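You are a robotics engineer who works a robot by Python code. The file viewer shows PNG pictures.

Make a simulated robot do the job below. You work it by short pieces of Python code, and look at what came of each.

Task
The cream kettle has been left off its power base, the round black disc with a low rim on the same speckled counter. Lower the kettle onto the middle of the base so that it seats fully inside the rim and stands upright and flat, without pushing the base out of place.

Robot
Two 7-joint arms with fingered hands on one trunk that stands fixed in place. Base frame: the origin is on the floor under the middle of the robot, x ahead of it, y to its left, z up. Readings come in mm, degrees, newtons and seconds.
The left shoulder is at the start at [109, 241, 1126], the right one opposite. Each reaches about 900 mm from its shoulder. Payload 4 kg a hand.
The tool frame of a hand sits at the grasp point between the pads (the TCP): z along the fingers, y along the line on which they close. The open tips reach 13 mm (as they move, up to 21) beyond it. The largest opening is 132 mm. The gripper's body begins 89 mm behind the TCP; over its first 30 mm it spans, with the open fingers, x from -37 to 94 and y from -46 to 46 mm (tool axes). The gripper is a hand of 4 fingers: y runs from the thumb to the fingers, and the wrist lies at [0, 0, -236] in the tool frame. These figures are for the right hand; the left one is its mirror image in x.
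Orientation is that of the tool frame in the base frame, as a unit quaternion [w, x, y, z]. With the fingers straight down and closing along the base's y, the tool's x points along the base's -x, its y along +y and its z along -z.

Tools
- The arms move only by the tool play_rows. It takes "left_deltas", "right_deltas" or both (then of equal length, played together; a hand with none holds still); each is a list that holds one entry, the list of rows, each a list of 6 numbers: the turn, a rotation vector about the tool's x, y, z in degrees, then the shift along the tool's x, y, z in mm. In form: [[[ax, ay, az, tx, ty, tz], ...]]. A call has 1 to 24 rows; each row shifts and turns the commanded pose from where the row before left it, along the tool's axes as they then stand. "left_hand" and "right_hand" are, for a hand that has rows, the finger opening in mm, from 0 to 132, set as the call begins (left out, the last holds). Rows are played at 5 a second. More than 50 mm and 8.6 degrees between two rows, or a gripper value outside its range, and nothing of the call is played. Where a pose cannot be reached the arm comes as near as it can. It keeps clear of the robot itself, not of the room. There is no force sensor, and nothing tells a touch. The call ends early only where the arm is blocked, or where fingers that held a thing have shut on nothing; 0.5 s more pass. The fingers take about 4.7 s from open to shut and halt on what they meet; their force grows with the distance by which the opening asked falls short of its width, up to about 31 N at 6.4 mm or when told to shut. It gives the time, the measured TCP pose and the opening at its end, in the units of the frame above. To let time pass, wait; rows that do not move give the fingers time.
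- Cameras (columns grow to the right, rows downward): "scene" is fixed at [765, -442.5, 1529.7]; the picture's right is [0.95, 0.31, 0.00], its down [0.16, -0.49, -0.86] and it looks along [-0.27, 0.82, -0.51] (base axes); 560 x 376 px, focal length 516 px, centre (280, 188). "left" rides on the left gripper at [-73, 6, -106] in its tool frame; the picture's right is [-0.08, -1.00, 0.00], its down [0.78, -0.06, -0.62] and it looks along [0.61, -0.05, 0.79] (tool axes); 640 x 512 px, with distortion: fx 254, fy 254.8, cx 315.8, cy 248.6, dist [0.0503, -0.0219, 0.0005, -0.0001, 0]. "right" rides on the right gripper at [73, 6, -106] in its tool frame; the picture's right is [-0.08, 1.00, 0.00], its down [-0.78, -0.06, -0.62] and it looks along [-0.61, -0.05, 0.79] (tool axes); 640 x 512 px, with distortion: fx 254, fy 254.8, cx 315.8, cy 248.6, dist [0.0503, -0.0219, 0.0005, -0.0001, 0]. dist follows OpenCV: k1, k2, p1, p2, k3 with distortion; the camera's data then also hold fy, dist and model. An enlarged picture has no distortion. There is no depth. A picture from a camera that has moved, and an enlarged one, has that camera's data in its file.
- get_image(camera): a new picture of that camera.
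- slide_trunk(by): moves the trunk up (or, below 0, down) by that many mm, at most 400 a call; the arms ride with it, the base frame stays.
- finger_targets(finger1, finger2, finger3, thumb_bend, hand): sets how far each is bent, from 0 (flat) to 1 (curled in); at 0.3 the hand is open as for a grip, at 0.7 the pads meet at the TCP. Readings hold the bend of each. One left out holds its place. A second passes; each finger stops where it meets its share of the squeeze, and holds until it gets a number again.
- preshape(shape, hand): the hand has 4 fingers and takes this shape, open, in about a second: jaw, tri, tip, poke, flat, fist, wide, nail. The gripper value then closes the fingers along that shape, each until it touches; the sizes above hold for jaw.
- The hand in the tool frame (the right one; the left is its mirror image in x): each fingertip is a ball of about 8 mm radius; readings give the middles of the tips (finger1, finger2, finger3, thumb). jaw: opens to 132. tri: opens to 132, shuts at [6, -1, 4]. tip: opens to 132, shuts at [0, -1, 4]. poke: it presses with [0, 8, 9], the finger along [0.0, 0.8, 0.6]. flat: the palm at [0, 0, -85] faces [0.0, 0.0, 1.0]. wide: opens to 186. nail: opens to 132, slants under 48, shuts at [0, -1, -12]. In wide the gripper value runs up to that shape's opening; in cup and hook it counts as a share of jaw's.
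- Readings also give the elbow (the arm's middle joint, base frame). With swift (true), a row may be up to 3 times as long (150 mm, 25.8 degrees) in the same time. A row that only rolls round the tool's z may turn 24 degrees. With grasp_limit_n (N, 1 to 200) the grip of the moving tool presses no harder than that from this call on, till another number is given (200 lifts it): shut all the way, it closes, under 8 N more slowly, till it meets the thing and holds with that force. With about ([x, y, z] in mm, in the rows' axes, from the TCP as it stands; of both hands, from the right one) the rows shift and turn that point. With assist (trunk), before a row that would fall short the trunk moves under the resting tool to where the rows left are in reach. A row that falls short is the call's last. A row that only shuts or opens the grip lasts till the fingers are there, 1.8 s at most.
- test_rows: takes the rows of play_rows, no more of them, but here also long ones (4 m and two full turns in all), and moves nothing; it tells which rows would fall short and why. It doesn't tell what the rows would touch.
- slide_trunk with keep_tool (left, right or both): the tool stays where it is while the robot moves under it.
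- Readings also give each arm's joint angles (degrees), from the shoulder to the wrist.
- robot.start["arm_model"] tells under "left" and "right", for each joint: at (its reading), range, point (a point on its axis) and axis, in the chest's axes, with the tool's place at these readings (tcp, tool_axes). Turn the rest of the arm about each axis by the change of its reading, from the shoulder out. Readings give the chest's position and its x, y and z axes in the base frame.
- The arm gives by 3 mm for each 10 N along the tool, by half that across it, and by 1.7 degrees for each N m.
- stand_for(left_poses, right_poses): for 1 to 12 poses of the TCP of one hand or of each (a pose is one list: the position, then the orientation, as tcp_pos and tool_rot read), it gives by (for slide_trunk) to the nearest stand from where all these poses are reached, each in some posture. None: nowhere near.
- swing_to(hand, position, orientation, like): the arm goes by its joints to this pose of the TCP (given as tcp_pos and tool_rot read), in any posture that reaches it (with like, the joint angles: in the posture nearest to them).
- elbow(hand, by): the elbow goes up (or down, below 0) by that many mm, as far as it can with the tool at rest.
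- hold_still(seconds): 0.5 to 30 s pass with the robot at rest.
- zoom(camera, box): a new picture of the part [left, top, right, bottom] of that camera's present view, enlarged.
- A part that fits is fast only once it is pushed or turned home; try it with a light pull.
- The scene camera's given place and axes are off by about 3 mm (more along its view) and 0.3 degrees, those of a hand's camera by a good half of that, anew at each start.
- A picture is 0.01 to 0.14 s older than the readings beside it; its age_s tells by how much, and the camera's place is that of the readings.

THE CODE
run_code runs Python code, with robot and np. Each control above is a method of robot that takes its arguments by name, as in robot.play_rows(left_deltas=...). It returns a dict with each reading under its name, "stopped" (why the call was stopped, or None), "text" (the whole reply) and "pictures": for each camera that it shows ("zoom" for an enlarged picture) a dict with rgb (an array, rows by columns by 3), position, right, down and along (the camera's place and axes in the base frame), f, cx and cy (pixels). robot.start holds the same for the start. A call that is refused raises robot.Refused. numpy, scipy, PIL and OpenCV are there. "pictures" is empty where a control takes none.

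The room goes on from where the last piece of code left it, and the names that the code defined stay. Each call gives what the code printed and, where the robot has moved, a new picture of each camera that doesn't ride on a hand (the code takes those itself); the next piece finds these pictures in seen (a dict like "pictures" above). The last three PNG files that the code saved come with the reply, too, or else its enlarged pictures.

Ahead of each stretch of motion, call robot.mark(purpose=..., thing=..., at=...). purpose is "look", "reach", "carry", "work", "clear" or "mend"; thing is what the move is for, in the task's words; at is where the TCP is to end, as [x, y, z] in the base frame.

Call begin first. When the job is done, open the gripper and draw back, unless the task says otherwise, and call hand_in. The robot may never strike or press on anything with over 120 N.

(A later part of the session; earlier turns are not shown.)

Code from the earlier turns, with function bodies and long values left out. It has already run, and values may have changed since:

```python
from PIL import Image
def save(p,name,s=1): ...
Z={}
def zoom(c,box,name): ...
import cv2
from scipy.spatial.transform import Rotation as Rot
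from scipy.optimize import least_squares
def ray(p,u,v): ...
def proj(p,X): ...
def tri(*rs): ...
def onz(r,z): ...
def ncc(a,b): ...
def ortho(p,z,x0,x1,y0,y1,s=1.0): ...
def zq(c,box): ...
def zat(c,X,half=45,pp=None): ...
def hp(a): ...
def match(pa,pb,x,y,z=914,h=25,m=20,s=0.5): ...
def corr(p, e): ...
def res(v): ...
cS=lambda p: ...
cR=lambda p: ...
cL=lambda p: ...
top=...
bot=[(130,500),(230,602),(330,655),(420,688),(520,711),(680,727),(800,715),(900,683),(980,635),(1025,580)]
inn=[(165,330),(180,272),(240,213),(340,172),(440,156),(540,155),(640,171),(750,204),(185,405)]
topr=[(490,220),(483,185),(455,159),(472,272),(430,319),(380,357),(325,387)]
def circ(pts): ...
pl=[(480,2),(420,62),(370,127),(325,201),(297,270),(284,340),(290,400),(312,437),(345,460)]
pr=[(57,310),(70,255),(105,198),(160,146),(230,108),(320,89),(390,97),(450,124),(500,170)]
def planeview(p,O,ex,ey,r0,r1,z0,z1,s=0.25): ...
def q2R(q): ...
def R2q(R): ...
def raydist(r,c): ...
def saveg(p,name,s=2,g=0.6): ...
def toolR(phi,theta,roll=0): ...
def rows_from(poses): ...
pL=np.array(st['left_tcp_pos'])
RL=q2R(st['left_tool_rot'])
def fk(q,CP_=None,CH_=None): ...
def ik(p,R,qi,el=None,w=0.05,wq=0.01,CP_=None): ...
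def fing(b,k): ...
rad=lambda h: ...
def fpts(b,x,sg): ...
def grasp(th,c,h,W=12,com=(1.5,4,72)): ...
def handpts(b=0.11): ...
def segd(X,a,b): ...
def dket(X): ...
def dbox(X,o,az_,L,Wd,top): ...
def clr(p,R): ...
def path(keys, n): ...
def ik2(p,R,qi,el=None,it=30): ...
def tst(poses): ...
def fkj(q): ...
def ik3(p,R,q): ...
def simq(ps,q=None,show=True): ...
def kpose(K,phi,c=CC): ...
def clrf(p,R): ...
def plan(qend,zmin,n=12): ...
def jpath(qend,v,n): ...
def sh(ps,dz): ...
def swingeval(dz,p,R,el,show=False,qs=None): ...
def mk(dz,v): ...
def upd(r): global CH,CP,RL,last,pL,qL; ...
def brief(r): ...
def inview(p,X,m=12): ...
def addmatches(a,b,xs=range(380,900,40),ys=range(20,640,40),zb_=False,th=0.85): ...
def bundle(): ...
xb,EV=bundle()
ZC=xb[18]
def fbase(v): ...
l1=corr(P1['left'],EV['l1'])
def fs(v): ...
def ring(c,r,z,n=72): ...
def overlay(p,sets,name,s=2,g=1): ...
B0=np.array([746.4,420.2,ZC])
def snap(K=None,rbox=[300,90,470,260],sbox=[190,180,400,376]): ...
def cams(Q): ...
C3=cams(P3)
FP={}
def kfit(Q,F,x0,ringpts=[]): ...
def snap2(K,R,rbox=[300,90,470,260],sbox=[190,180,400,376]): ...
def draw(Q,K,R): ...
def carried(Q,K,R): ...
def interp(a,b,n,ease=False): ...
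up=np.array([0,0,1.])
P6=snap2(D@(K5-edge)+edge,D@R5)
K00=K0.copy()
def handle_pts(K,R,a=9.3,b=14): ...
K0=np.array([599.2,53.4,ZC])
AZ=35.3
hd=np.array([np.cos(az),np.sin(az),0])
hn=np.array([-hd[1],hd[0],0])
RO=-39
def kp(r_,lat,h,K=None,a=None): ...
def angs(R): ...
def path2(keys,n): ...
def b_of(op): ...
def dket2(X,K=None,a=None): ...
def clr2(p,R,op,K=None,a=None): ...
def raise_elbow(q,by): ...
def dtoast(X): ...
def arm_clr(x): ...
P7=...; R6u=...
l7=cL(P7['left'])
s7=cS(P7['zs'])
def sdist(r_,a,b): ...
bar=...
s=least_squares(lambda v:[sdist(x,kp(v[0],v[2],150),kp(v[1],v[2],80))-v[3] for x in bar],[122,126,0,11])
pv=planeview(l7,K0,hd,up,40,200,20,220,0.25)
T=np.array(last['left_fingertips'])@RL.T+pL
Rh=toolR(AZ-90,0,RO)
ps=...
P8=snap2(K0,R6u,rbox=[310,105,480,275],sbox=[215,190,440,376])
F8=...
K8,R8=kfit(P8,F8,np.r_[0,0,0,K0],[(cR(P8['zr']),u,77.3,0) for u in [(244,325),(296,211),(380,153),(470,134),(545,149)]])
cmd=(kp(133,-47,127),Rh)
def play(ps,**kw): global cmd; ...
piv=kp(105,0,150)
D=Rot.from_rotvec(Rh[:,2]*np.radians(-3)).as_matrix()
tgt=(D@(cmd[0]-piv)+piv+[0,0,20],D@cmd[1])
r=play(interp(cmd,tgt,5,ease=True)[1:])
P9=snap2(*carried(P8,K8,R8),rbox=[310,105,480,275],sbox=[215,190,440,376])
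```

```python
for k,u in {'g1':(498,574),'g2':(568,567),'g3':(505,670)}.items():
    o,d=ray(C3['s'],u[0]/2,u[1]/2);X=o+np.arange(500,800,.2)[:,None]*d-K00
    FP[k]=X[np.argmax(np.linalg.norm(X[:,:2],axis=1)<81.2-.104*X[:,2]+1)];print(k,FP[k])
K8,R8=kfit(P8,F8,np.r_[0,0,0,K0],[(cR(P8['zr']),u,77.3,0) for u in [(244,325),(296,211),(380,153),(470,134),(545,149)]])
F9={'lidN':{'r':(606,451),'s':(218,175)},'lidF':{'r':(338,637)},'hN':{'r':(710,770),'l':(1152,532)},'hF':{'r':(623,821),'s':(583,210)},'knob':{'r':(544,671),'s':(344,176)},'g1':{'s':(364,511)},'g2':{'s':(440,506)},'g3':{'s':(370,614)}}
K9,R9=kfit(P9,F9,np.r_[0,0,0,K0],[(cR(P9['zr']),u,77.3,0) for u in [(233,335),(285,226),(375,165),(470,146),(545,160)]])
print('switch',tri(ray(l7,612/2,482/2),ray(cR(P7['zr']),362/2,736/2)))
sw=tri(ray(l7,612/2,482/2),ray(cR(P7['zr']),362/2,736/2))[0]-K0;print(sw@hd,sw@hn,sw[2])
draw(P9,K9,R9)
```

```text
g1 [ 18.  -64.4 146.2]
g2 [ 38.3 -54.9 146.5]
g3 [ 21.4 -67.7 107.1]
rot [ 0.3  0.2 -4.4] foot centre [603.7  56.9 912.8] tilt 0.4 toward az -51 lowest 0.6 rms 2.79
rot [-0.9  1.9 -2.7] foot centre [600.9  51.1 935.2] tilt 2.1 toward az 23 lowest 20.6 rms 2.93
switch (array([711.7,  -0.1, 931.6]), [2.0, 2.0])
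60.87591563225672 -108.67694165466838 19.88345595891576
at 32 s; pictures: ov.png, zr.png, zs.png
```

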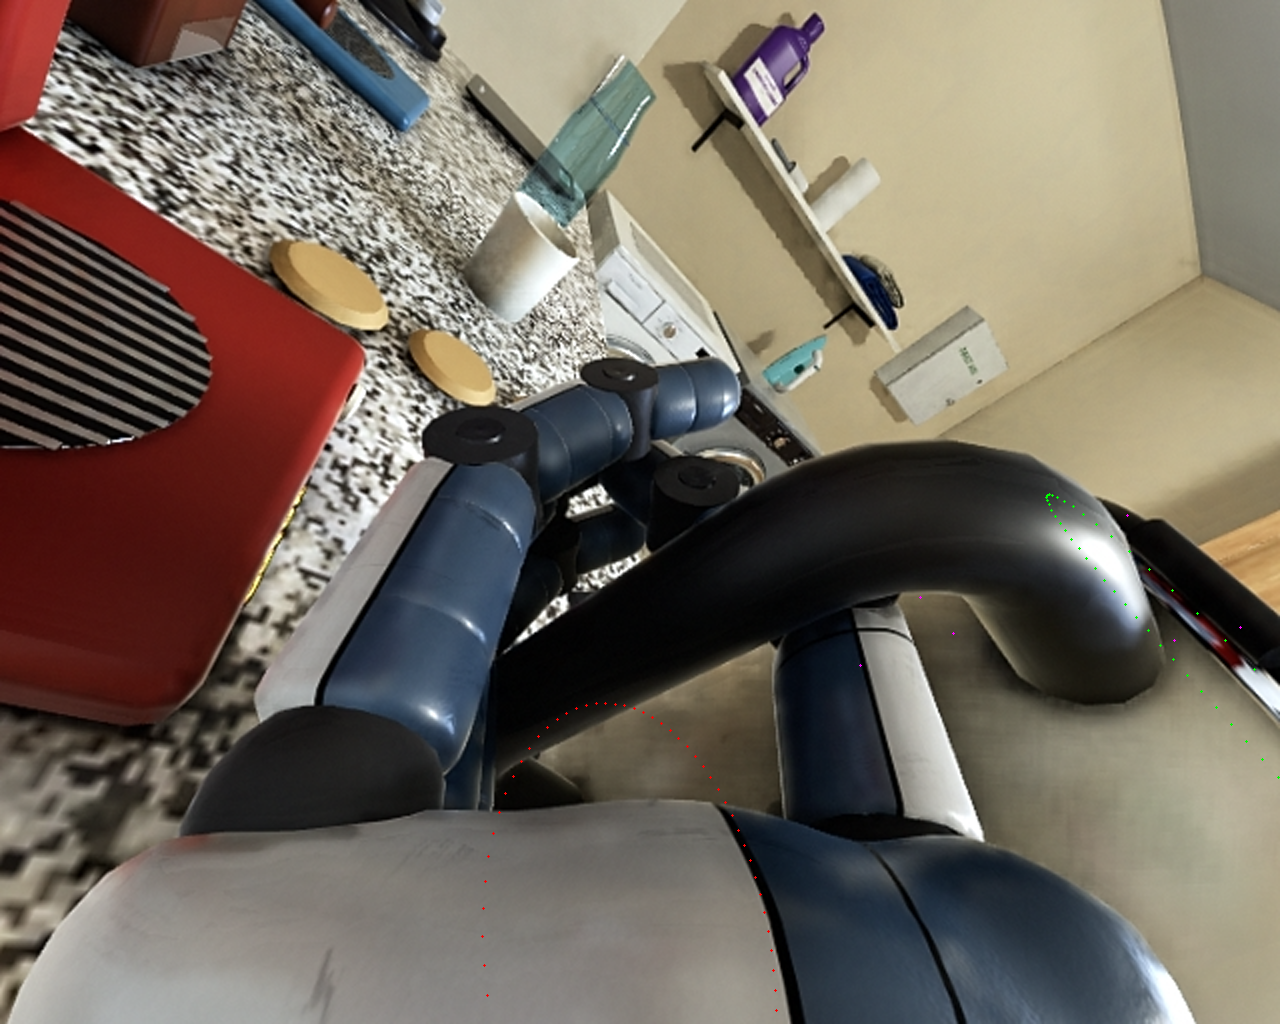

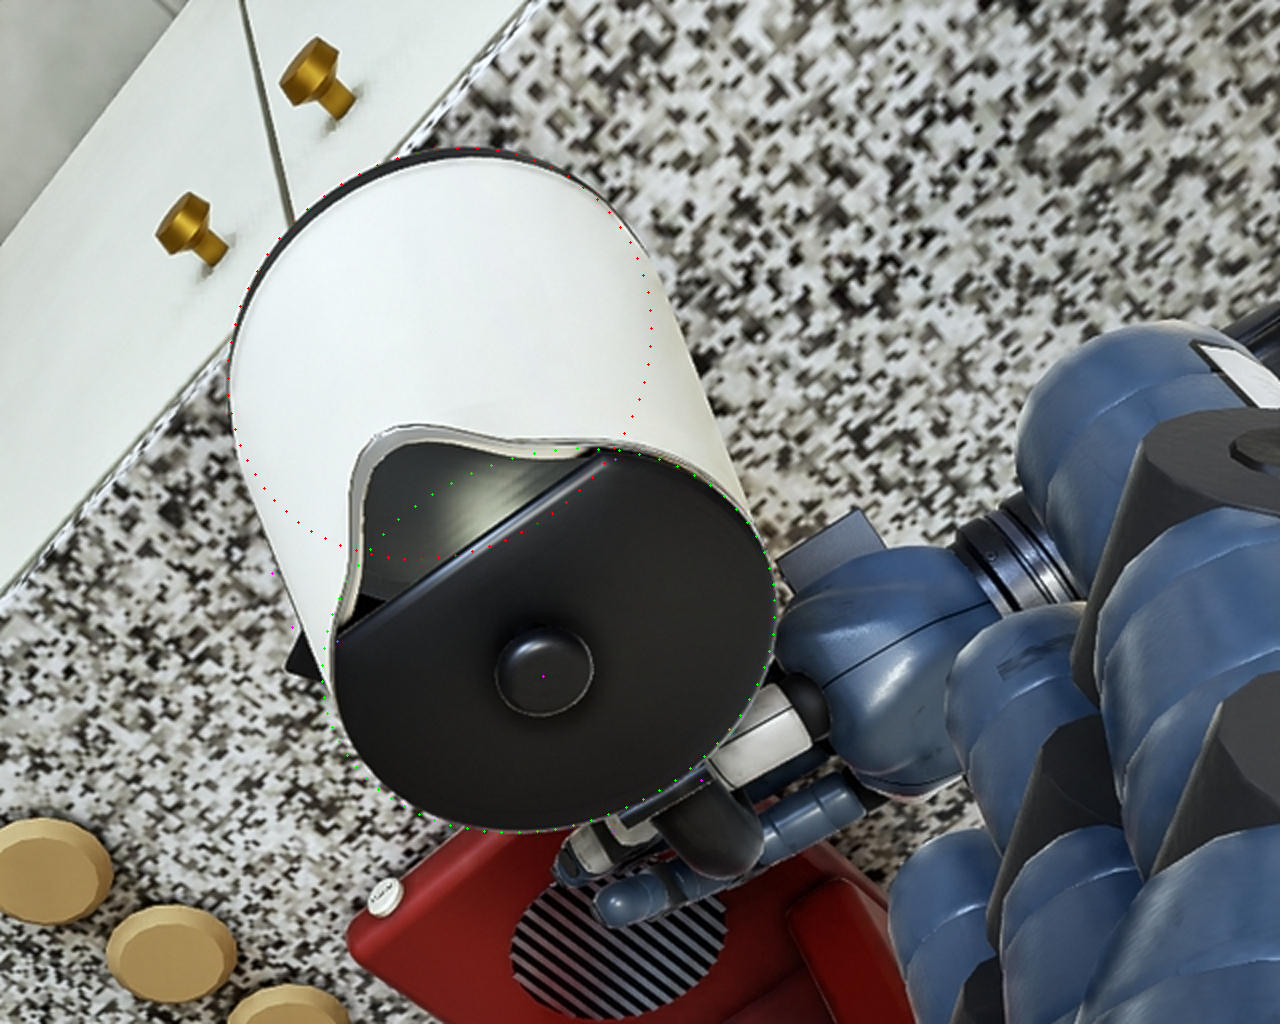

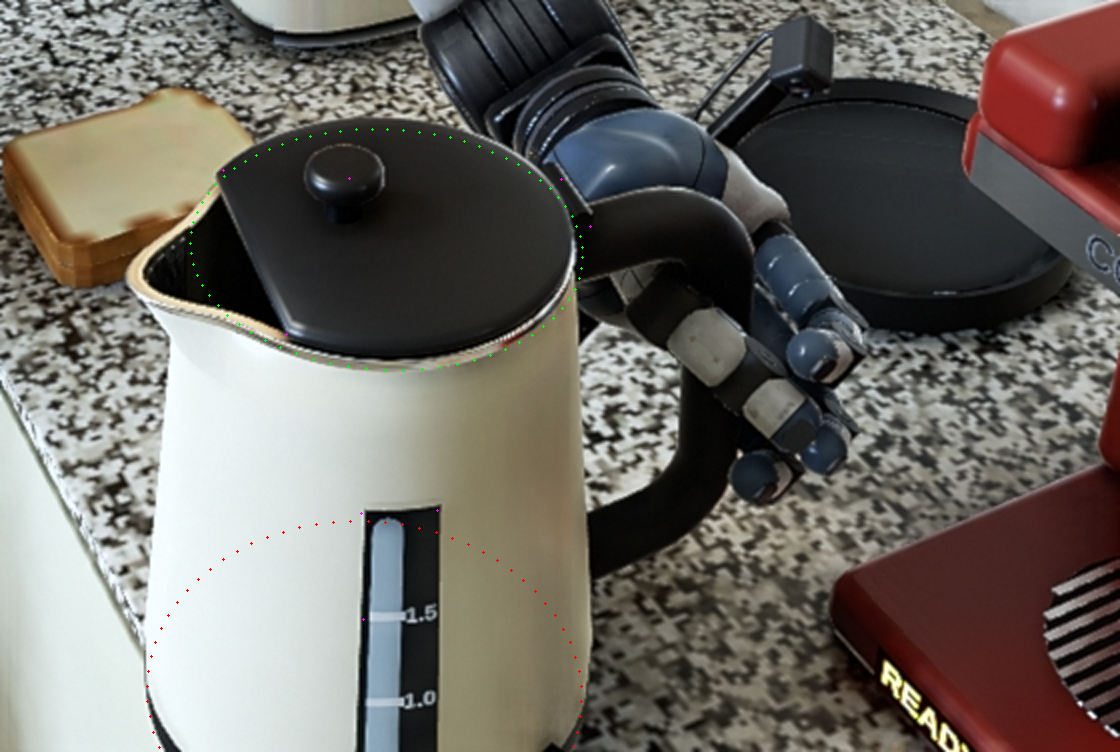

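```python
for F in (F8,F9): F['hF']['l']=F['hN'].pop('l')
K8,R8=kfit(P8,F8,np.r_[0,0,0,K0],[(cR(P8['zr']),u,77.3,0) for u in [(244,325),(296,211),(380,153),(470,134),(545,149)]])
K9,R9=kfit(P9,F9,np.r_[0,0,0,K0],[(cR(P9['zr']),u,77.3,0) for u in [(233,335),(285,226),(375,165),(470,146),(545,160)]])
def hand_for(K,R,Kc,Rc,c=None):
    c=c or cmd;D=R@Rc.T;return (D@(c[0]-Kc)+K,D@c[1])
def yawof(R): return np.degrees(np.arctan2(R[1,0]-R[0,1],R[0,0]+R[1,1]))
Rz=lambda a:Rot.from_euler('z',a,degrees=True).as_matrix()
A2=146;y0=yawof(R9);tl=Rot.from_matrix(Rz(-y0)@R9).as_rotvec();N=24
tt=np.linspace(0,1,N+1);w=np.minimum(1,np.minimum((tt[1:]-.5/N)/.2,(1-tt[1:]+.5/N)/.3));S=np.r_[0,np.cumsum(w)]/w.sum()
dirn=(B0-K9)*[1,1,0];lf=np.cross(up,dirn/np.linalg.norm(dirn));CAR=[];KS=[]
for i,s_ in enumerate(S):
    e=min(1,i/5);e=e*e*(3-2*e)
    K=K9+dirn*s_+lf*22*np.sin(np.pi*min(1,s_/.7));K[2]=K9[2]+(ZC+42-K9[2])*e
    R=Rz(y0+(A2-37.4-y0)*(1-(1-s_)**1.4))@Rot.from_rotvec(tl*(1-e)).as_matrix()
    KS.append((K,R));CAR.append(hand_for(K,R,K9,R9))
o=simq(CAR,qL,show=False);rw=np.array(rows_from(CAR))
print(np.linalg.norm(rw[:,:3],axis=1).max(),np.linalg.norm(rw[:,3:],axis=1).max(),tst(CAR))
for (p,R),x,(K,Rk) in zip(CAR,o,KS):
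    print(K,x[0].round(),arm_clr(x),clr2(p,R,0)[2:],round(np.linalg.norm(K[:2]-[775,160])-66),K+Rk@Rz(2)@sw)
```

```text
rot [ 0.2 -0.2 -2.1] foot centre [602.9  57.2 913.1] tilt 0.3 toward az -131 lowest 1.0 rms 0.59
rot [-0.9  1.5 -0.3] foot centre [600.1  51.3 935.6] tilt 1.8 toward az 30 lowest 21.5 rms 0.57
7.848686134270426 36.706640043284224 every row is in reach
[600.1  51.3 935.6] [  83.   29.   53.   61. -112.   44.  161.] 106 [41, 209, 78] 140 [714.6   1.4 953.2]
[600.4  53.6 937.5] [  84.   30.   54.   63. -111.   43.  159.] 104 [39, 205, 80] 138 [715.6   5.5 955.3]
[601.3  60.7 942. ] [  84.   33.   56.   67. -108.   41.  154.] 96 [32, 193, 85] 134 [718.5  17.8 960.4]
[602.9  72.4 947.3] [  84.   37.   59.   73. -103.   37.  146.] 83 [23, 175, 92] 127 [722.9  38.4 966.4]
[605.4  88.7 951.8] [ 82.  43.  63.  80. -95.  33. 134.] 67 [21, 153, 97] 118 [728.1  67.4 971.5]
[608.9 109.6 953.7] [ 80.  48.  68.  86. -81.  32. 117.] 52 [47, 130, 100] 108 [733.3 104.4 973.6]
[613.4 131.5 953.7] [ 78.  52.  69.  92. -67.  35. 102.] 44 [73, 110, 100] 98 [737.3 143.4 973.6]
[618.8 153.  953.7] [ 78.  55.  68.  96. -56.  40.  92.] 41 [102, 98, 100] 90 [740.1 181.3 973.6]
[625.5 174.1 953.7] [ 78.  57.  68.  99. -47.  47.  85.] 41 [129, 91, 100] 84 [742.1 217.8 973.6]
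[633.3 194.7 953.7] [ 78.  58.  67. 102. -41.  53.  80.] 43 [153, 89, 100] 80 [743.6 252.6 973.6]
[642.5 214.8 953.7] [ 77.  59.  68. 103. -36.  59.  76.] 45 [175, 91, 100] 77 [745.  285.6 973.6]
[652.8 234.4 953.7] [ 77.  58.  68. 104. -32.  66.  73.] 47 [195, 94, 100] 77 [746.4 316.6 973.6]
[664.2 253.6 953.7] [ 76.  58.  69. 103. -28.  71.  71.] 49 [210, 100, 100] 79 [748.  345.7 973.6]
[676.5 272.4 953.7] [ 76.  57.  70. 102. -24.  76.  70.] 50 [217, 104, 100] 83 [750.1 372.9 973.6]
[689.3 291.  953.7] [ 76.  55.  71. 101. -21.  81.  69.] 51 [219, 106, 100] 91 [752.4 398.4 973.6]
[702.5 309.5 953.7] [ 75.  54.  72.  98. -18.  84.  68.] 51 [220, 105, 100] 100 [755.2 422.4 973.6]
[710.6 330.  953.7] [ 75.  53.  73.  96. -15.  88.  68.] 50 [225, 101, 100] 116 [753.2 447.1 973.6]
[718.7 350.5 953.7] [ 74.  52.  74.  94. -13.  90.  67.] 49 [231, 98, 100] 133 [751.8 470.6 973.6]
[726.1 369.  953.7] [ 74.  51.  75.  91. -11.  91.  67.] 47 [234, 94, 100] 149 [751.4 491.  973.6]
[732.3 384.6 953.7] [ 74.  50.  76.  89. -10.  92.  67.] 45 [236, 91, 100] 163 [751.7 507.7 973.6]
[737.4 397.4 953.7] [74. 50. 76. 86. -9. 92. 67.] 43 [238, 88, 100] 174 [752.7 521.1 973.6]
[741.3 407.4 953.7] [74. 50. 76. 85. -8. 92. 67.] 41 [240, 85, 100] 184 [754.  531.3 973.6]
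[744.1 414.5 953.7] [74. 49. 76. 84. -8. 91. 67.] 40 [242, 83, 100] 190 [755.3 538.6 973.6]
[745.8 418.8 953.7] [74. 49. 76. 83. -8. 91. 67.] 39 [243, 81, 100] 194 [756.5 542.9 973.6]
[746.4 420.2 953.7] [74. 49. 76. 83. -8. 91. 67.] 38 [244, 81, 100] 196 [756.9 544.3 973.6]
at 32 s; pictures: scene
```

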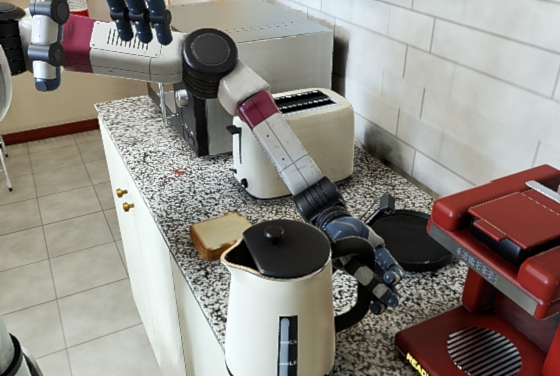

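```python
print(tri(ray(cL(P6['left']),92/2,82/2),ray(cS(Z['zc']),685/2,280/2)))
print(onz(ray(cS(Z['zc']),678/2,258/2),1120),onz(ray(cL(P6['left']),45/2,94/2),1116))
cam=np.array([[x,y,z] for x in (-94,-60) for y in(-12,24) for z in (-89,-128)],float)
for p,R in CAR[:7]:
    X=cam@R.T+p;i=np.argmin(np.linalg.norm(X[:,:2]-[772,166],axis=1));print(X[i],np.linalg.norm(X[i,:2]-[772,166]).round())
```

```text
(array([ 777.3,  162.6, 1115.8]), [1.4, 1.4])
[ 773.4  173.8 1120. ] [ 759.2  172.2 1116. ]
[ 748.4  210.5 1111.1] 50.0
[ 745.7  214.8 1113.6] 55.0
[ 720.5  213.5 1094.2] 70.0
[ 709.1  232.9 1101.2] 92.0
[ 675.4  237.9 1130.5] 120.0
[ 658.3  266.2 1132.9] 152.0
[ 640.9  293.4 1132.9] 183.0
at 32 s; pictures: none, as the robot has not moved
```

```python
CAR=[];KS=[]
for i,s_ in enumerate(S):
    e=min(1,i/6);e=e*e*(3-2*e)
    K=K9+dirn*s_+lf*22*np.sin(np.pi*min(1,s_/.7))+np.array([-16,-3,0])*np.sin(np.pi*min(1,i/8))**2;K[2]=K9[2]+(ZC+42-K9[2])*e
    R=Rz(y0+(A2-37.4-y0)*(1-(1-s_)**1.4))@Rot.from_rotvec(tl*(1-e)).as_matrix()
    KS.append((K,R));CAR.append(hand_for(K,R,K9,R9))
o=simq(CAR,qL,show=False);c1=[clr2(p,R,0)[2] for p,R in CAR];c2=[arm_clr(x) for x in o];t=tst(CAR);print(c1,c2,t)
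if min(c1)>=30 and min(c2)>=30 and t.startswith('every'):
    robot.mark(purpose='carry',thing='cream kettle',at=[float(x) for x in CAR[-1][0]-[0,0,28]])
    r=play(CAR[1:])
    K10,R10=carried(P9,K9,R9);print(K10,R10[:,2]*57.3)
    P10=snap2(K10,R10,rbox=[440,120,640,320],sbox=[310,90,480,285])
```

```text
[41, 39, 35, 30, 36, 58, 78, 103, 129, 153, 175, 195, 210, 217, 219, 220, 225, 231, 234, 236, 238, 240, 242, 243, 244] [106, 103, 92, 77, 62, 50, 44, 41, 41, 43, 45, 47, 49, 50, 51, 51, 50, 49, 47, 45, 43, 42, 40, 39, 38] every row is in reach
None {'time_s': 37.5, 'left_tcp_pos': [667.4, 533.9, 1082.3], 'left_tool_rot': [0.702, -0.517, 0.481, 0.092], 'left_grip_width': 0.0, 'left_shape': 'wide', 'left_bend': [0.79, 0.68, 0.73, 0.76], 'left_fingertips': [[-22.8, -13.0, -2.3], [0.2, 9.4, 6.6], [22.8, 3.5, 0.0], [0.2, 0.9, -0.8]], 'left_joint angles': [76.4, 49.1, 73.0, 82.7, -5.9, 91.0, 67.8], 'left_elbow': [292.5, 481.8, 1234.7], "left joints allow a turn about the tool's z of": [300.0, -130.0], 'chest position': [31.9, 0.7, 1300.5]}
cmd [ 668.2  531.4 1079.5] [ 54.2  -0.2 -40.2] meas [ 667.4  533.9 1082.3] [ 54.5  -0.2 -39.6]
[748.5 421.1 955.5] [-0.2  0.1 57.3]
at 38 s; pictures: scene, ov.png, zr.png, zs.png
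```

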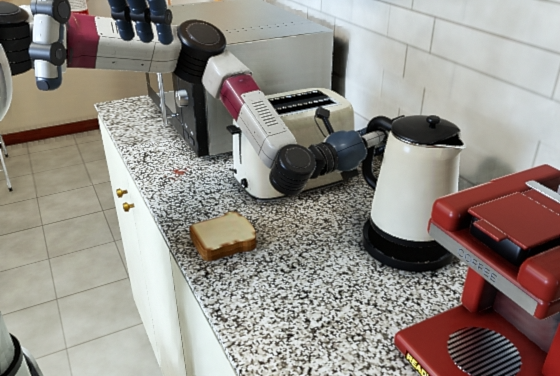

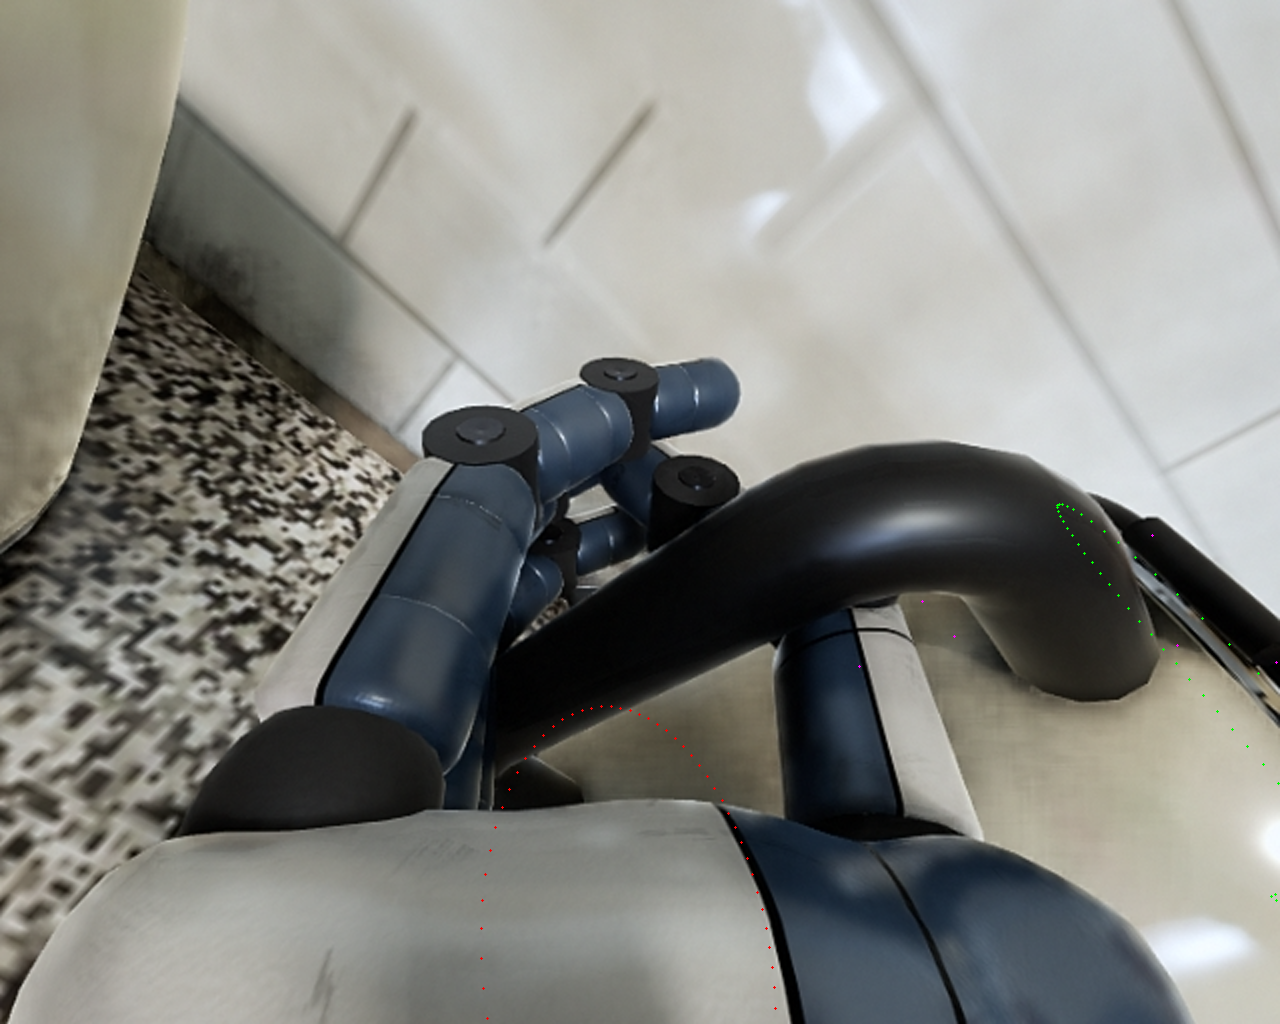

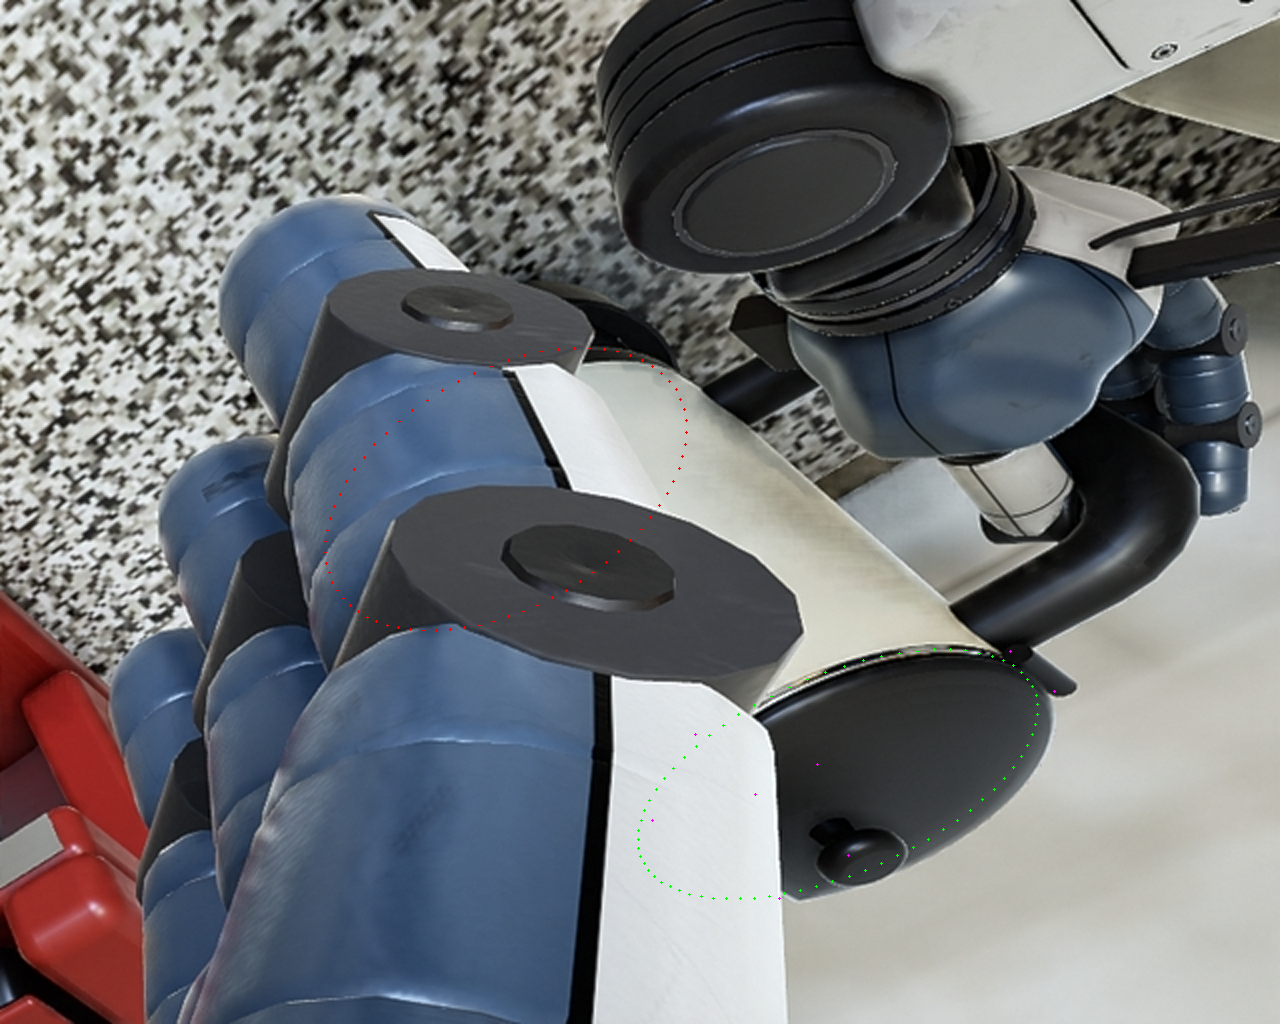

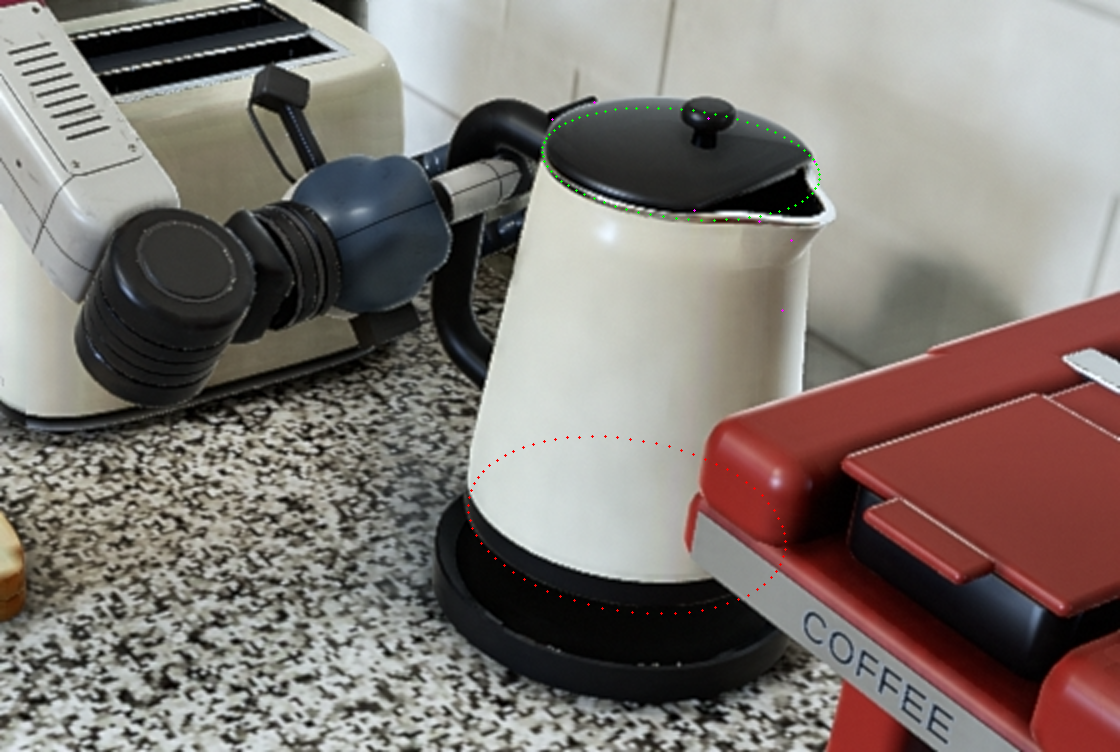

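```python
A_=zq('scene',[355,200,460,275]);B_=zq('right',[505,160,570,210]);C_=zq('scene',[378,105,472,168])
saveg(A_,'a.png',2,.5);saveg(B_,'b.png',2,.5);saveg(C_,'c.png',2,.7)
```

```text
at 38 s; pictures: a.png, b.png, c.png
```

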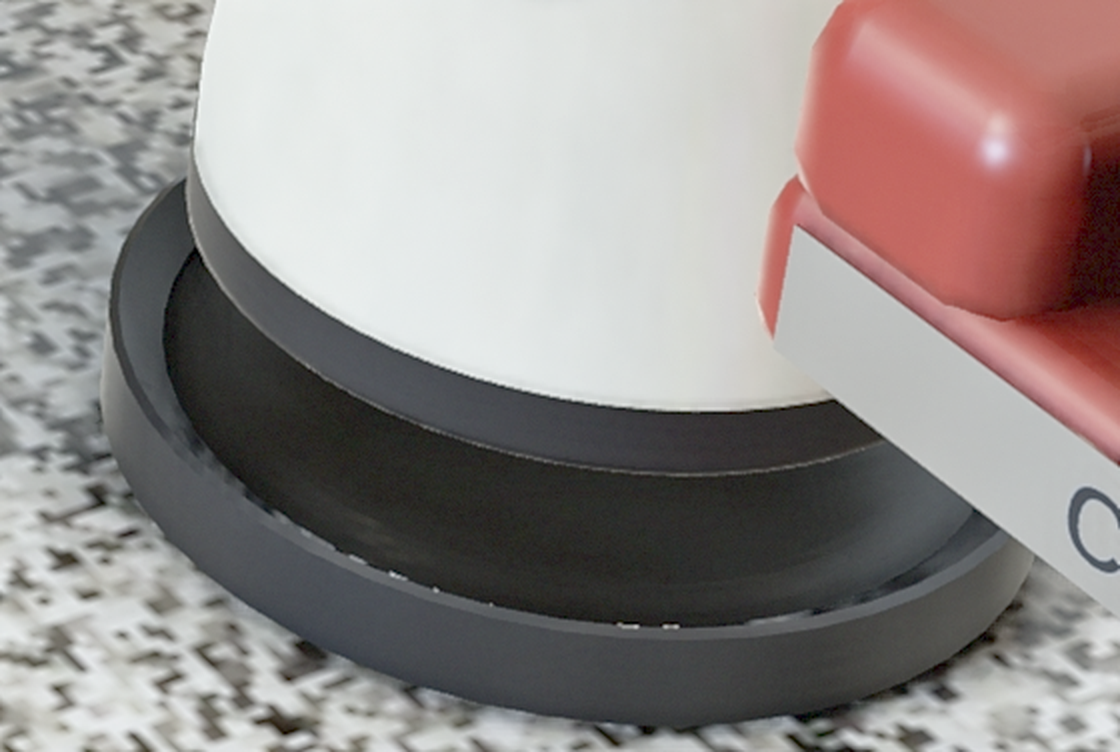

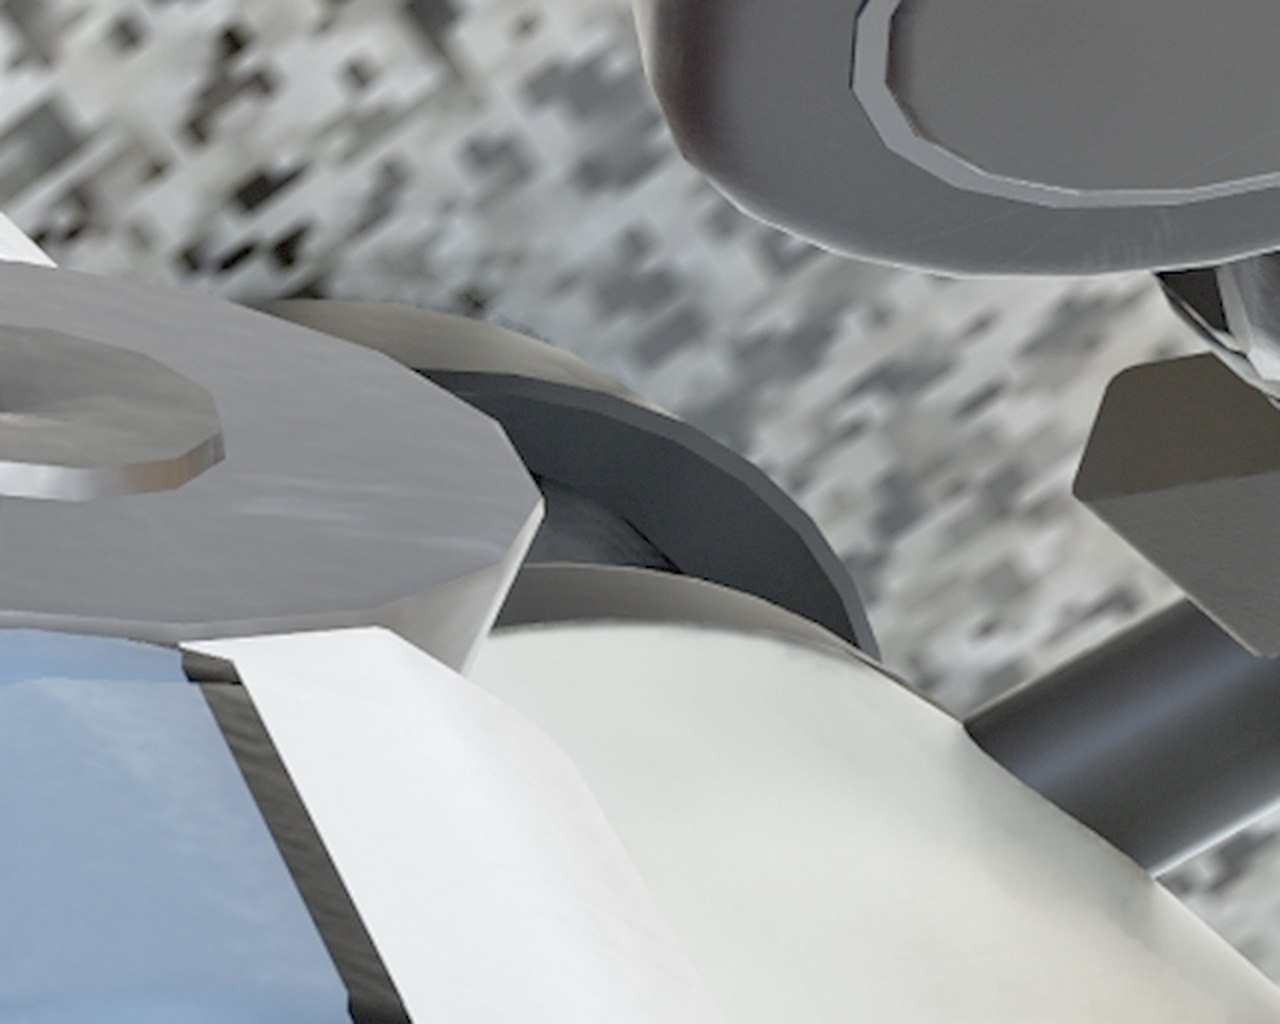

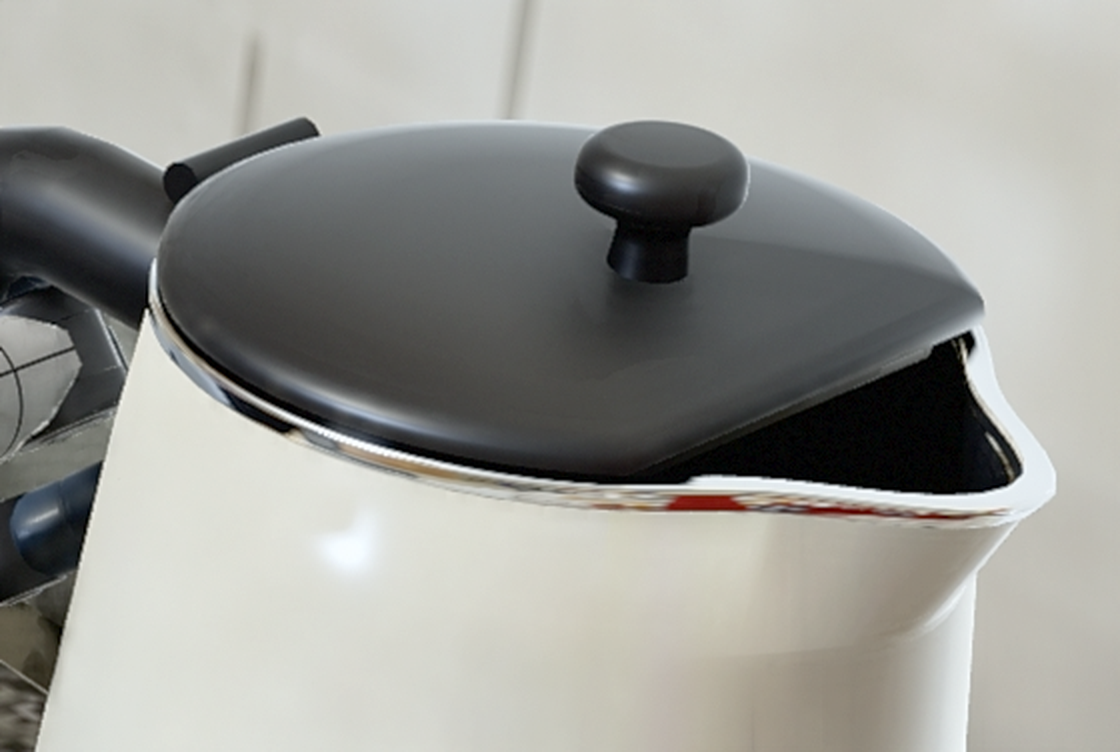

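```python
rays0=[ray(corr(Z['zlk'],EV['l']),*u) for u in pl]+[ray(corr(Z['zrk'],EV['r']),*u) for u in pr]+[ray(l1,u/2,v/2) for u,v in [(530,563),(570,598),(610,616),(650,620),(700,612),(735,592)]]
cres=lambda rays,c,r_,z:np.array([np.linalg.norm(onz(x,z)[:2]-c)-r_ for x in rays])
s=least_squares(lambda v:cres(rays0,v[:2],v[2],ZC+v[3]),[602,55,78,1]);print('foot edge',s.x,s.fun.std().round(2));RF,HF=s.x[2:]
a=cS(A_);b=cR(B_);H=lambda p,us:[ray(p,u/2,v/2) for u,v in us]
btop=[(430,370),(520,375),(600,391),(680,419),(750,462),(810,516),(850,580),(878,655)];bbot=[(290,299),(380,305),(480,321),(560,350)]
s=least_squares(lambda v:np.r_[cres(H(a,top),v[:2],v[2],ZC+v[3]),cres(H(a,bot),v[:2],v[2],ZC)],[746,420,90,20]);print('base (scene)',s.x,s.fun.std().round(2));BS=s.x
print('right resid',cres(H(b,btop),BS[:2],BS[2],ZC+BS[3]),cres(H(b,bbot),BS[:2],BS[2],ZC))
rz=cR(P10['zr']);print([match(cS(Z['zs']),rz,x,y,z=ZC,h=20,m=10) for x,y in [(630,420),(620,380),(590,350),(600,420)]],[match(cS(P10['zs']),rz,x,y,z=ZC,h=20,m=10) for x,y in [(620,330),(600,300)]])
fa_=[(187,205),(205,268),(250,322),(320,376),(400,417),(500,451),(600,470),(700,476),(800,466),(875,446)];fb_=[(535,564),(610,564),(680,575),(750,596),(820,628)]
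for z in (955,957,959,961): print(z,circ([onz(x,z) for x in H(a,fa_)]))
s=least_squares(lambda v:np.r_[cres(H(a,fa_),v[:2],RF,v[2]),cres(H(b,fb_),v[:2],RF,v[2])],[746,420,957]);print('foot',s.x,s.fun)
c=cS(C_);l10=cL(P10['left'])
for k,rs_ in {'hN':[ray(c,178/2,183/2),ray(rz,1018/2,655/2)],'hF':[ray(c,305/2,134/2),ray(rz,1067/2,689/2),ray(l10,1150/2,530/2)],'knob':[ray(c,662/2,175/2),ray(rz,861/2,856/2)]}.items():
    print(k,tri(*rs_),R10@FP[k]+K10)
```

```text
foot edge [602.7  55.8  78.5   2.8] 0.31
base (scene) [746.4 421.6  90.9  19.8] 0.53
right resid [-2.8 -2.6 -2.6 -2.4 -2.5 -2.3 -2.4 -2.1] [-2.4 -2.8 -2.6 -2.7]
[(array([ 1., -0.]), 0.96), (array([ 1., -0.]), 0.78), (array([ 1.5, -0.5]), 0.27), (array([ 1., -0.]), 0.83)] [(array([ 0.5, -0. ]), 0.47), (array([ 1., -0.]), 0.93)]
955 (array([746.7, 428.3,  78.7]), np.float64(0.3879495590060884))
957 (array([746.7, 425.3,  78.4]), np.float64(0.3865946966420637))
959 (array([746.8, 422.3,  78.1]), np.float64(0.38523983369957193))
961 (array([746.8, 419.2,  77.9]), np.float64(0.38388497104192254))
foot [747.  421.8 959.7] [-0.3  0.4 -0.1 -0.1 -0.   0.1  0.1  0.2 -0.1 -0.3 -0.4 -0.   0.   0.
  0.3]
hN (array([ 687.7,  445.8, 1155.2]), [0.4, 0.4]) [ 687.7  445.2 1153.6]
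hF (array([ 703.5,  469.3, 1155.9]), [0.5, 0.9, 0.5]) [ 704.7  467.7 1155.6]
knob (array([ 757.4,  417.3, 1177.1]), [0.1, 0.1]) [ 757.5  413.7 1176.4]
at 38 s; pictures: none, as the robot has not moved
```

```python
def shift(p,d): q=dict(p);q['position']=p['position']+np.r_[d,0];return q
zrb=corr(Z['zrb'],EV['r'])
def joint(v,show=False):
    bc,Rb,hb,dr,K,rv=v[:2],v[2],v[3],v[4:6],v[6:9],v[9:12];R=Rot.from_rotvec(np.radians(rv)).as_matrix()@R10;b2=shift(b,dr);rz2=shift(rz,dr)
    o=[cres(H(a,top),bc,Rb,ZC+hb)/.8,cres(H(a,bot),bc,Rb,ZC)/1.,cres(H(b2,btop),bc,Rb,ZC+hb)/.6,cres(H(b2,bbot),bc,Rb,ZC)/.8,cres([ray(zrb,*u) for u in topr],bc,Rb,ZC+hb)/1.,(dr-[-1,0])/.5]
    loc=lambda rs_:[(R.T@(oo-K),R.T@d) for oo,d in rs_]
    o+=[cres(loc(H(a,fa_)),[0,0],RF,HF)/.5,cres(loc(H(b2,fb_)),[0,0],RF,HF)/.5,[(K[2]-955.2)/1.2]]
    for k,rs_ in {'hN':[ray(c,178/2,183/2),ray(rz2,1018/2,655/2)],'hF':[ray(c,305/2,134/2),ray(rz2,1067/2,689/2),ray(l10,1150/2,530/2)],'knob':[ray(c,662/2,175/2),ray(rz2,861/2,856/2)]}.items():
        for oo,d in rs_:o.append(np.cross(R@FP[k]+K-oo,d)/1.)
    return np.concatenate(o)
s=least_squares(joint,np.r_[BS[:4],-1,0,K10,0,0,0])
with np.printoptions(precision=2):print(s.x,s.fun.std(),np.sqrt(np.diag(np.linalg.inv(s.jac.T@s.jac))),sep='\n')
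BC=s.x[:2];K10m=s.x[6:9];R10m=Rot.from_rotvec(np.radians(s.x[9:])).as_matrix()@R10;print('tilt',R10m[:2,2]*57.3)
for h in (8,10,12,14):print(h,cres(H(a,inn),BC,0,ZC+h))
```

```text
[746.66 420.37  90.36  20.58  -1.41  -0.15 746.58 423.51 955.24  -0.24
   0.44   1.21]
0.6178178845808191
[0.23 0.39 0.16 0.31 0.29 0.36 0.29 0.74 0.4  0.31 0.19 0.85]
tilt [0.2 0.3]
8 [79.2 82.  83.9 84.8 85.4 86.1 85.3 84.6 75.7]
10 [79.  81.  82.1 82.4 82.5 83.  82.2 81.7 76.4]
12 [78.9 80.2 80.5 79.9 79.6 79.9 79.1 78.8 77.2]
14 [78.9 79.5 78.8 77.6 76.8 76.9 76.  75.9 78. ]
at 38 s; pictures: none, as the robot has not moved
```

```python
Kt=np.array([746.6,420.9,ZC+17.5]);Rt=Rz(yawof(R10m))
r=play(interp(cmd,hand_for(Kt,Rt,K10m,R10m),6,ease=True)[1:])
K11,R11=carried(P10,K10m,R10m);print(K11,R11[:2,2]*57.3)
A_=zq('scene',[355,200,460,275]);B_=zq('right',[505,160,570,210])
Sx=[(ring([0,0],RF,HF,120)@R11.T+K11,(255,0,0)),(ring(BC,90.4,ZC+20.6,120),(0,255,0))]
overlay(cS(A_),Sx,'a.png',2,.5);overlay(shift(cR(B_),[-1.4,-.15]),Sx,'b.png',2,.5)
```

```text
None {'time_s': 40.0, 'left_tcp_pos': [667.0, 530.1, 1057.4], 'left_tool_rot': [0.706, -0.516, 0.477, 0.089], 'left_grip_width': 0.0, 'left_shape': 'wide', 'left_bend': [0.79, 0.68, 0.73, 0.76], 'left_fingertips': [[-22.8, -13.0, -2.3], [0.2, 9.4, 6.6], [22.8, 3.5, 0.0], [0.2, 0.9, -0.8]], 'left_joint angles': [73.9, 46.9, 72.1, 79.6, -6.9, 91.1, 71.2], 'left_elbow': [291.9, 471.2, 1217.8], "left joints allow a turn about the tool's z of": [300.0, -130.0], 'chest position': [31.9, 0.6, 1300.5]}
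cmd [ 667.8  528.1 1053.8] [ 54.2  -0.5 -40.2] meas [ 667.   530.1 1057.4] [ 54.4  -0.7 -40.1]
[747.6 420.  931. ] [-0.5  0.1]
at 40 s; pictures: scene, a.png, b.png
```

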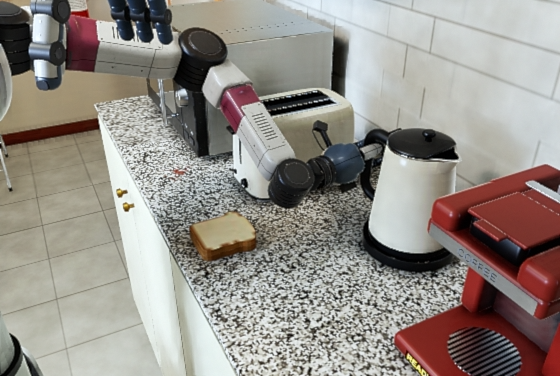

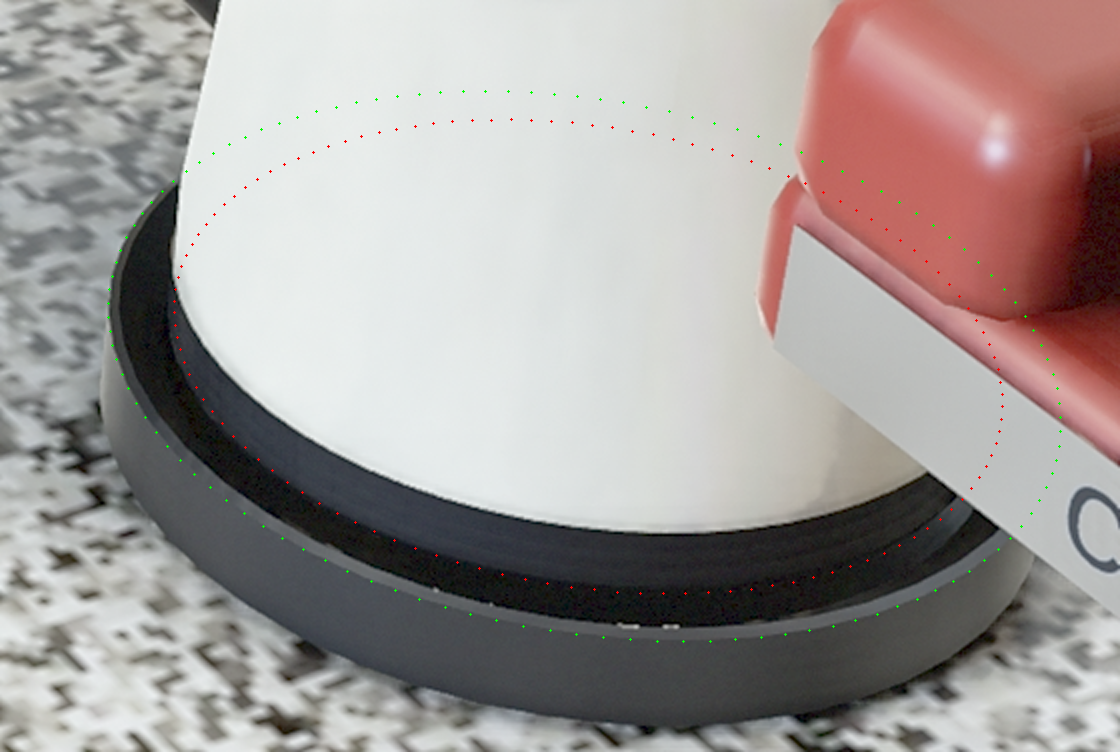

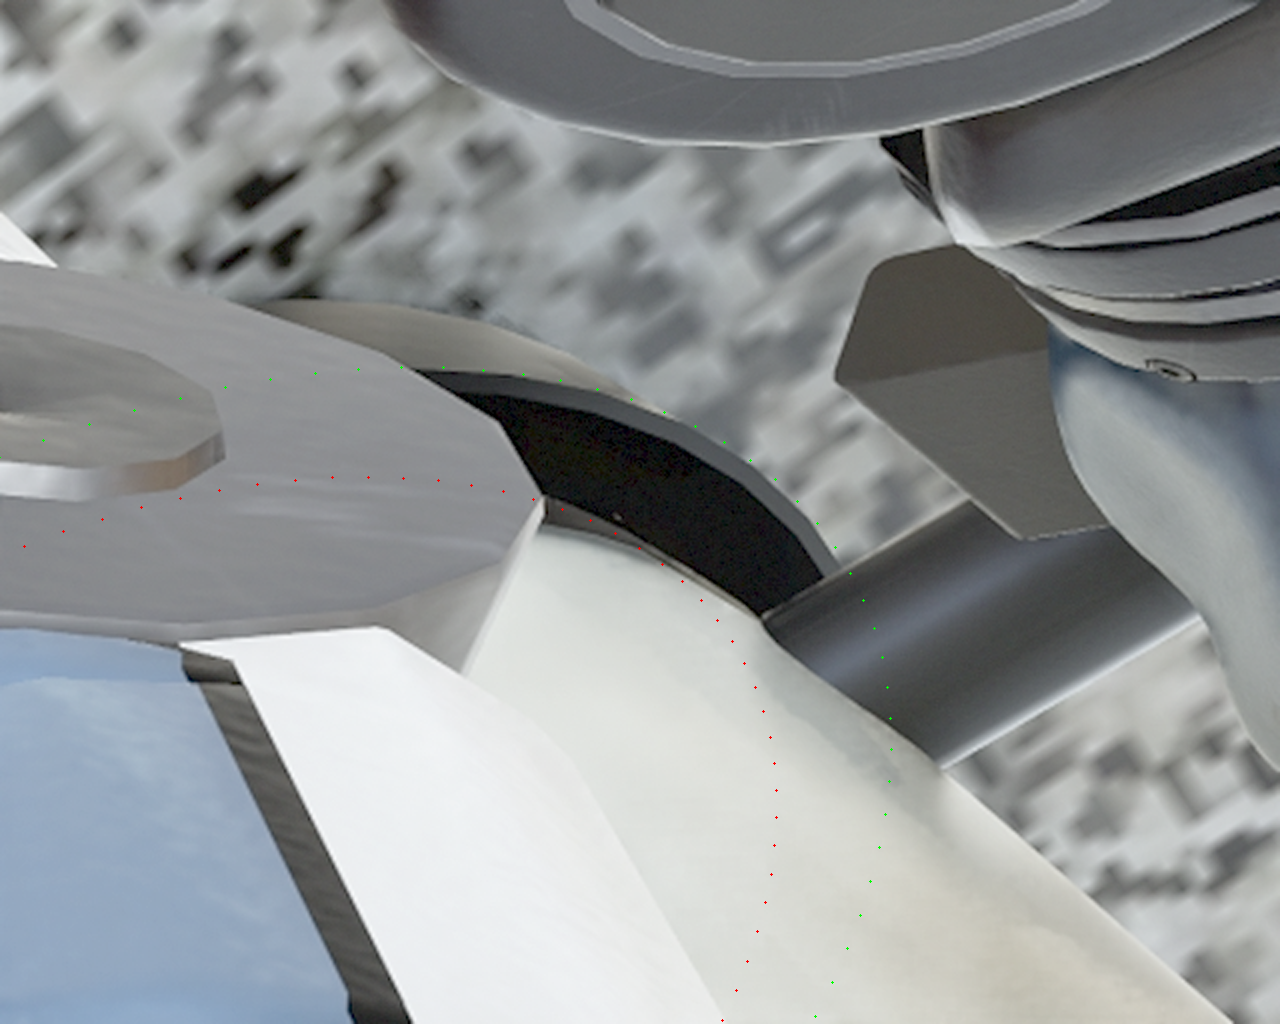

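```python
c0=cmd;rl=lambda d:c0[1]@Rz(d)
r=play([(c0[0]-[0,0,2],rl(0)),(c0[0]-[0,0,4.3],rl(0)),(c0[0]-[0,0,6.3],rl(0)),(c0[0]-[0,0,7.6],rl(.5)),(c0[0]-[0,0,8.5],rl(1.))])
K12,R12=carried(P10,K10m,R10m);print(K12,R12[:2,2]*57.3)
A_=zq('scene',[355,200,460,275]);B_=zq('right',[505,160,570,210])
Sx=[(ring(BC,RF,ZC+12.5+HF+14.6,120),(255,0,0)),(ring(BC,90.4,ZC+20.6,120),(0,255,0))]
overlay(cS(A_),Sx,'a.png',2,.5);overlay(shift(cR(B_),[-1.4,-.15]),Sx,'b.png',2,.5)
```

```text
None {'time_s': 41.3, 'left_tcp_pos': [664.1, 530.2, 1052.1], 'left_tool_rot': [0.701, -0.521, 0.479, 0.088], 'left_grip_width': 0.0, 'left_shape': 'wide', 'left_bend': [0.79, 0.68, 0.74, 0.76], 'left_fingertips': [[-22.8, -13.0, -2.3], [0.2, 9.4, 6.6], [23.5, 2.8, -0.5], [0.2, 0.9, -0.8]], 'left_joint angles': [73.5, 46.7, 72.2, 79.2, -6.3, 90.6, 71.5], 'left_elbow': [292.3, 468.9, 1218.8], "left joints allow a turn about the tool's z of": [300.0, -120.0], 'chest position': [30.3, 0.0, 1301.7]}
cmd [ 667.8  528.1 1045.3] [ 54.2  -0.5 -39.2] meas [ 664.1  530.2 1052.1] [ 54.6   0.1 -40.2]
[744.2 418.6 926.7] [-0.2  0.9]
at 41 s; pictures: scene, a.png, b.png
```

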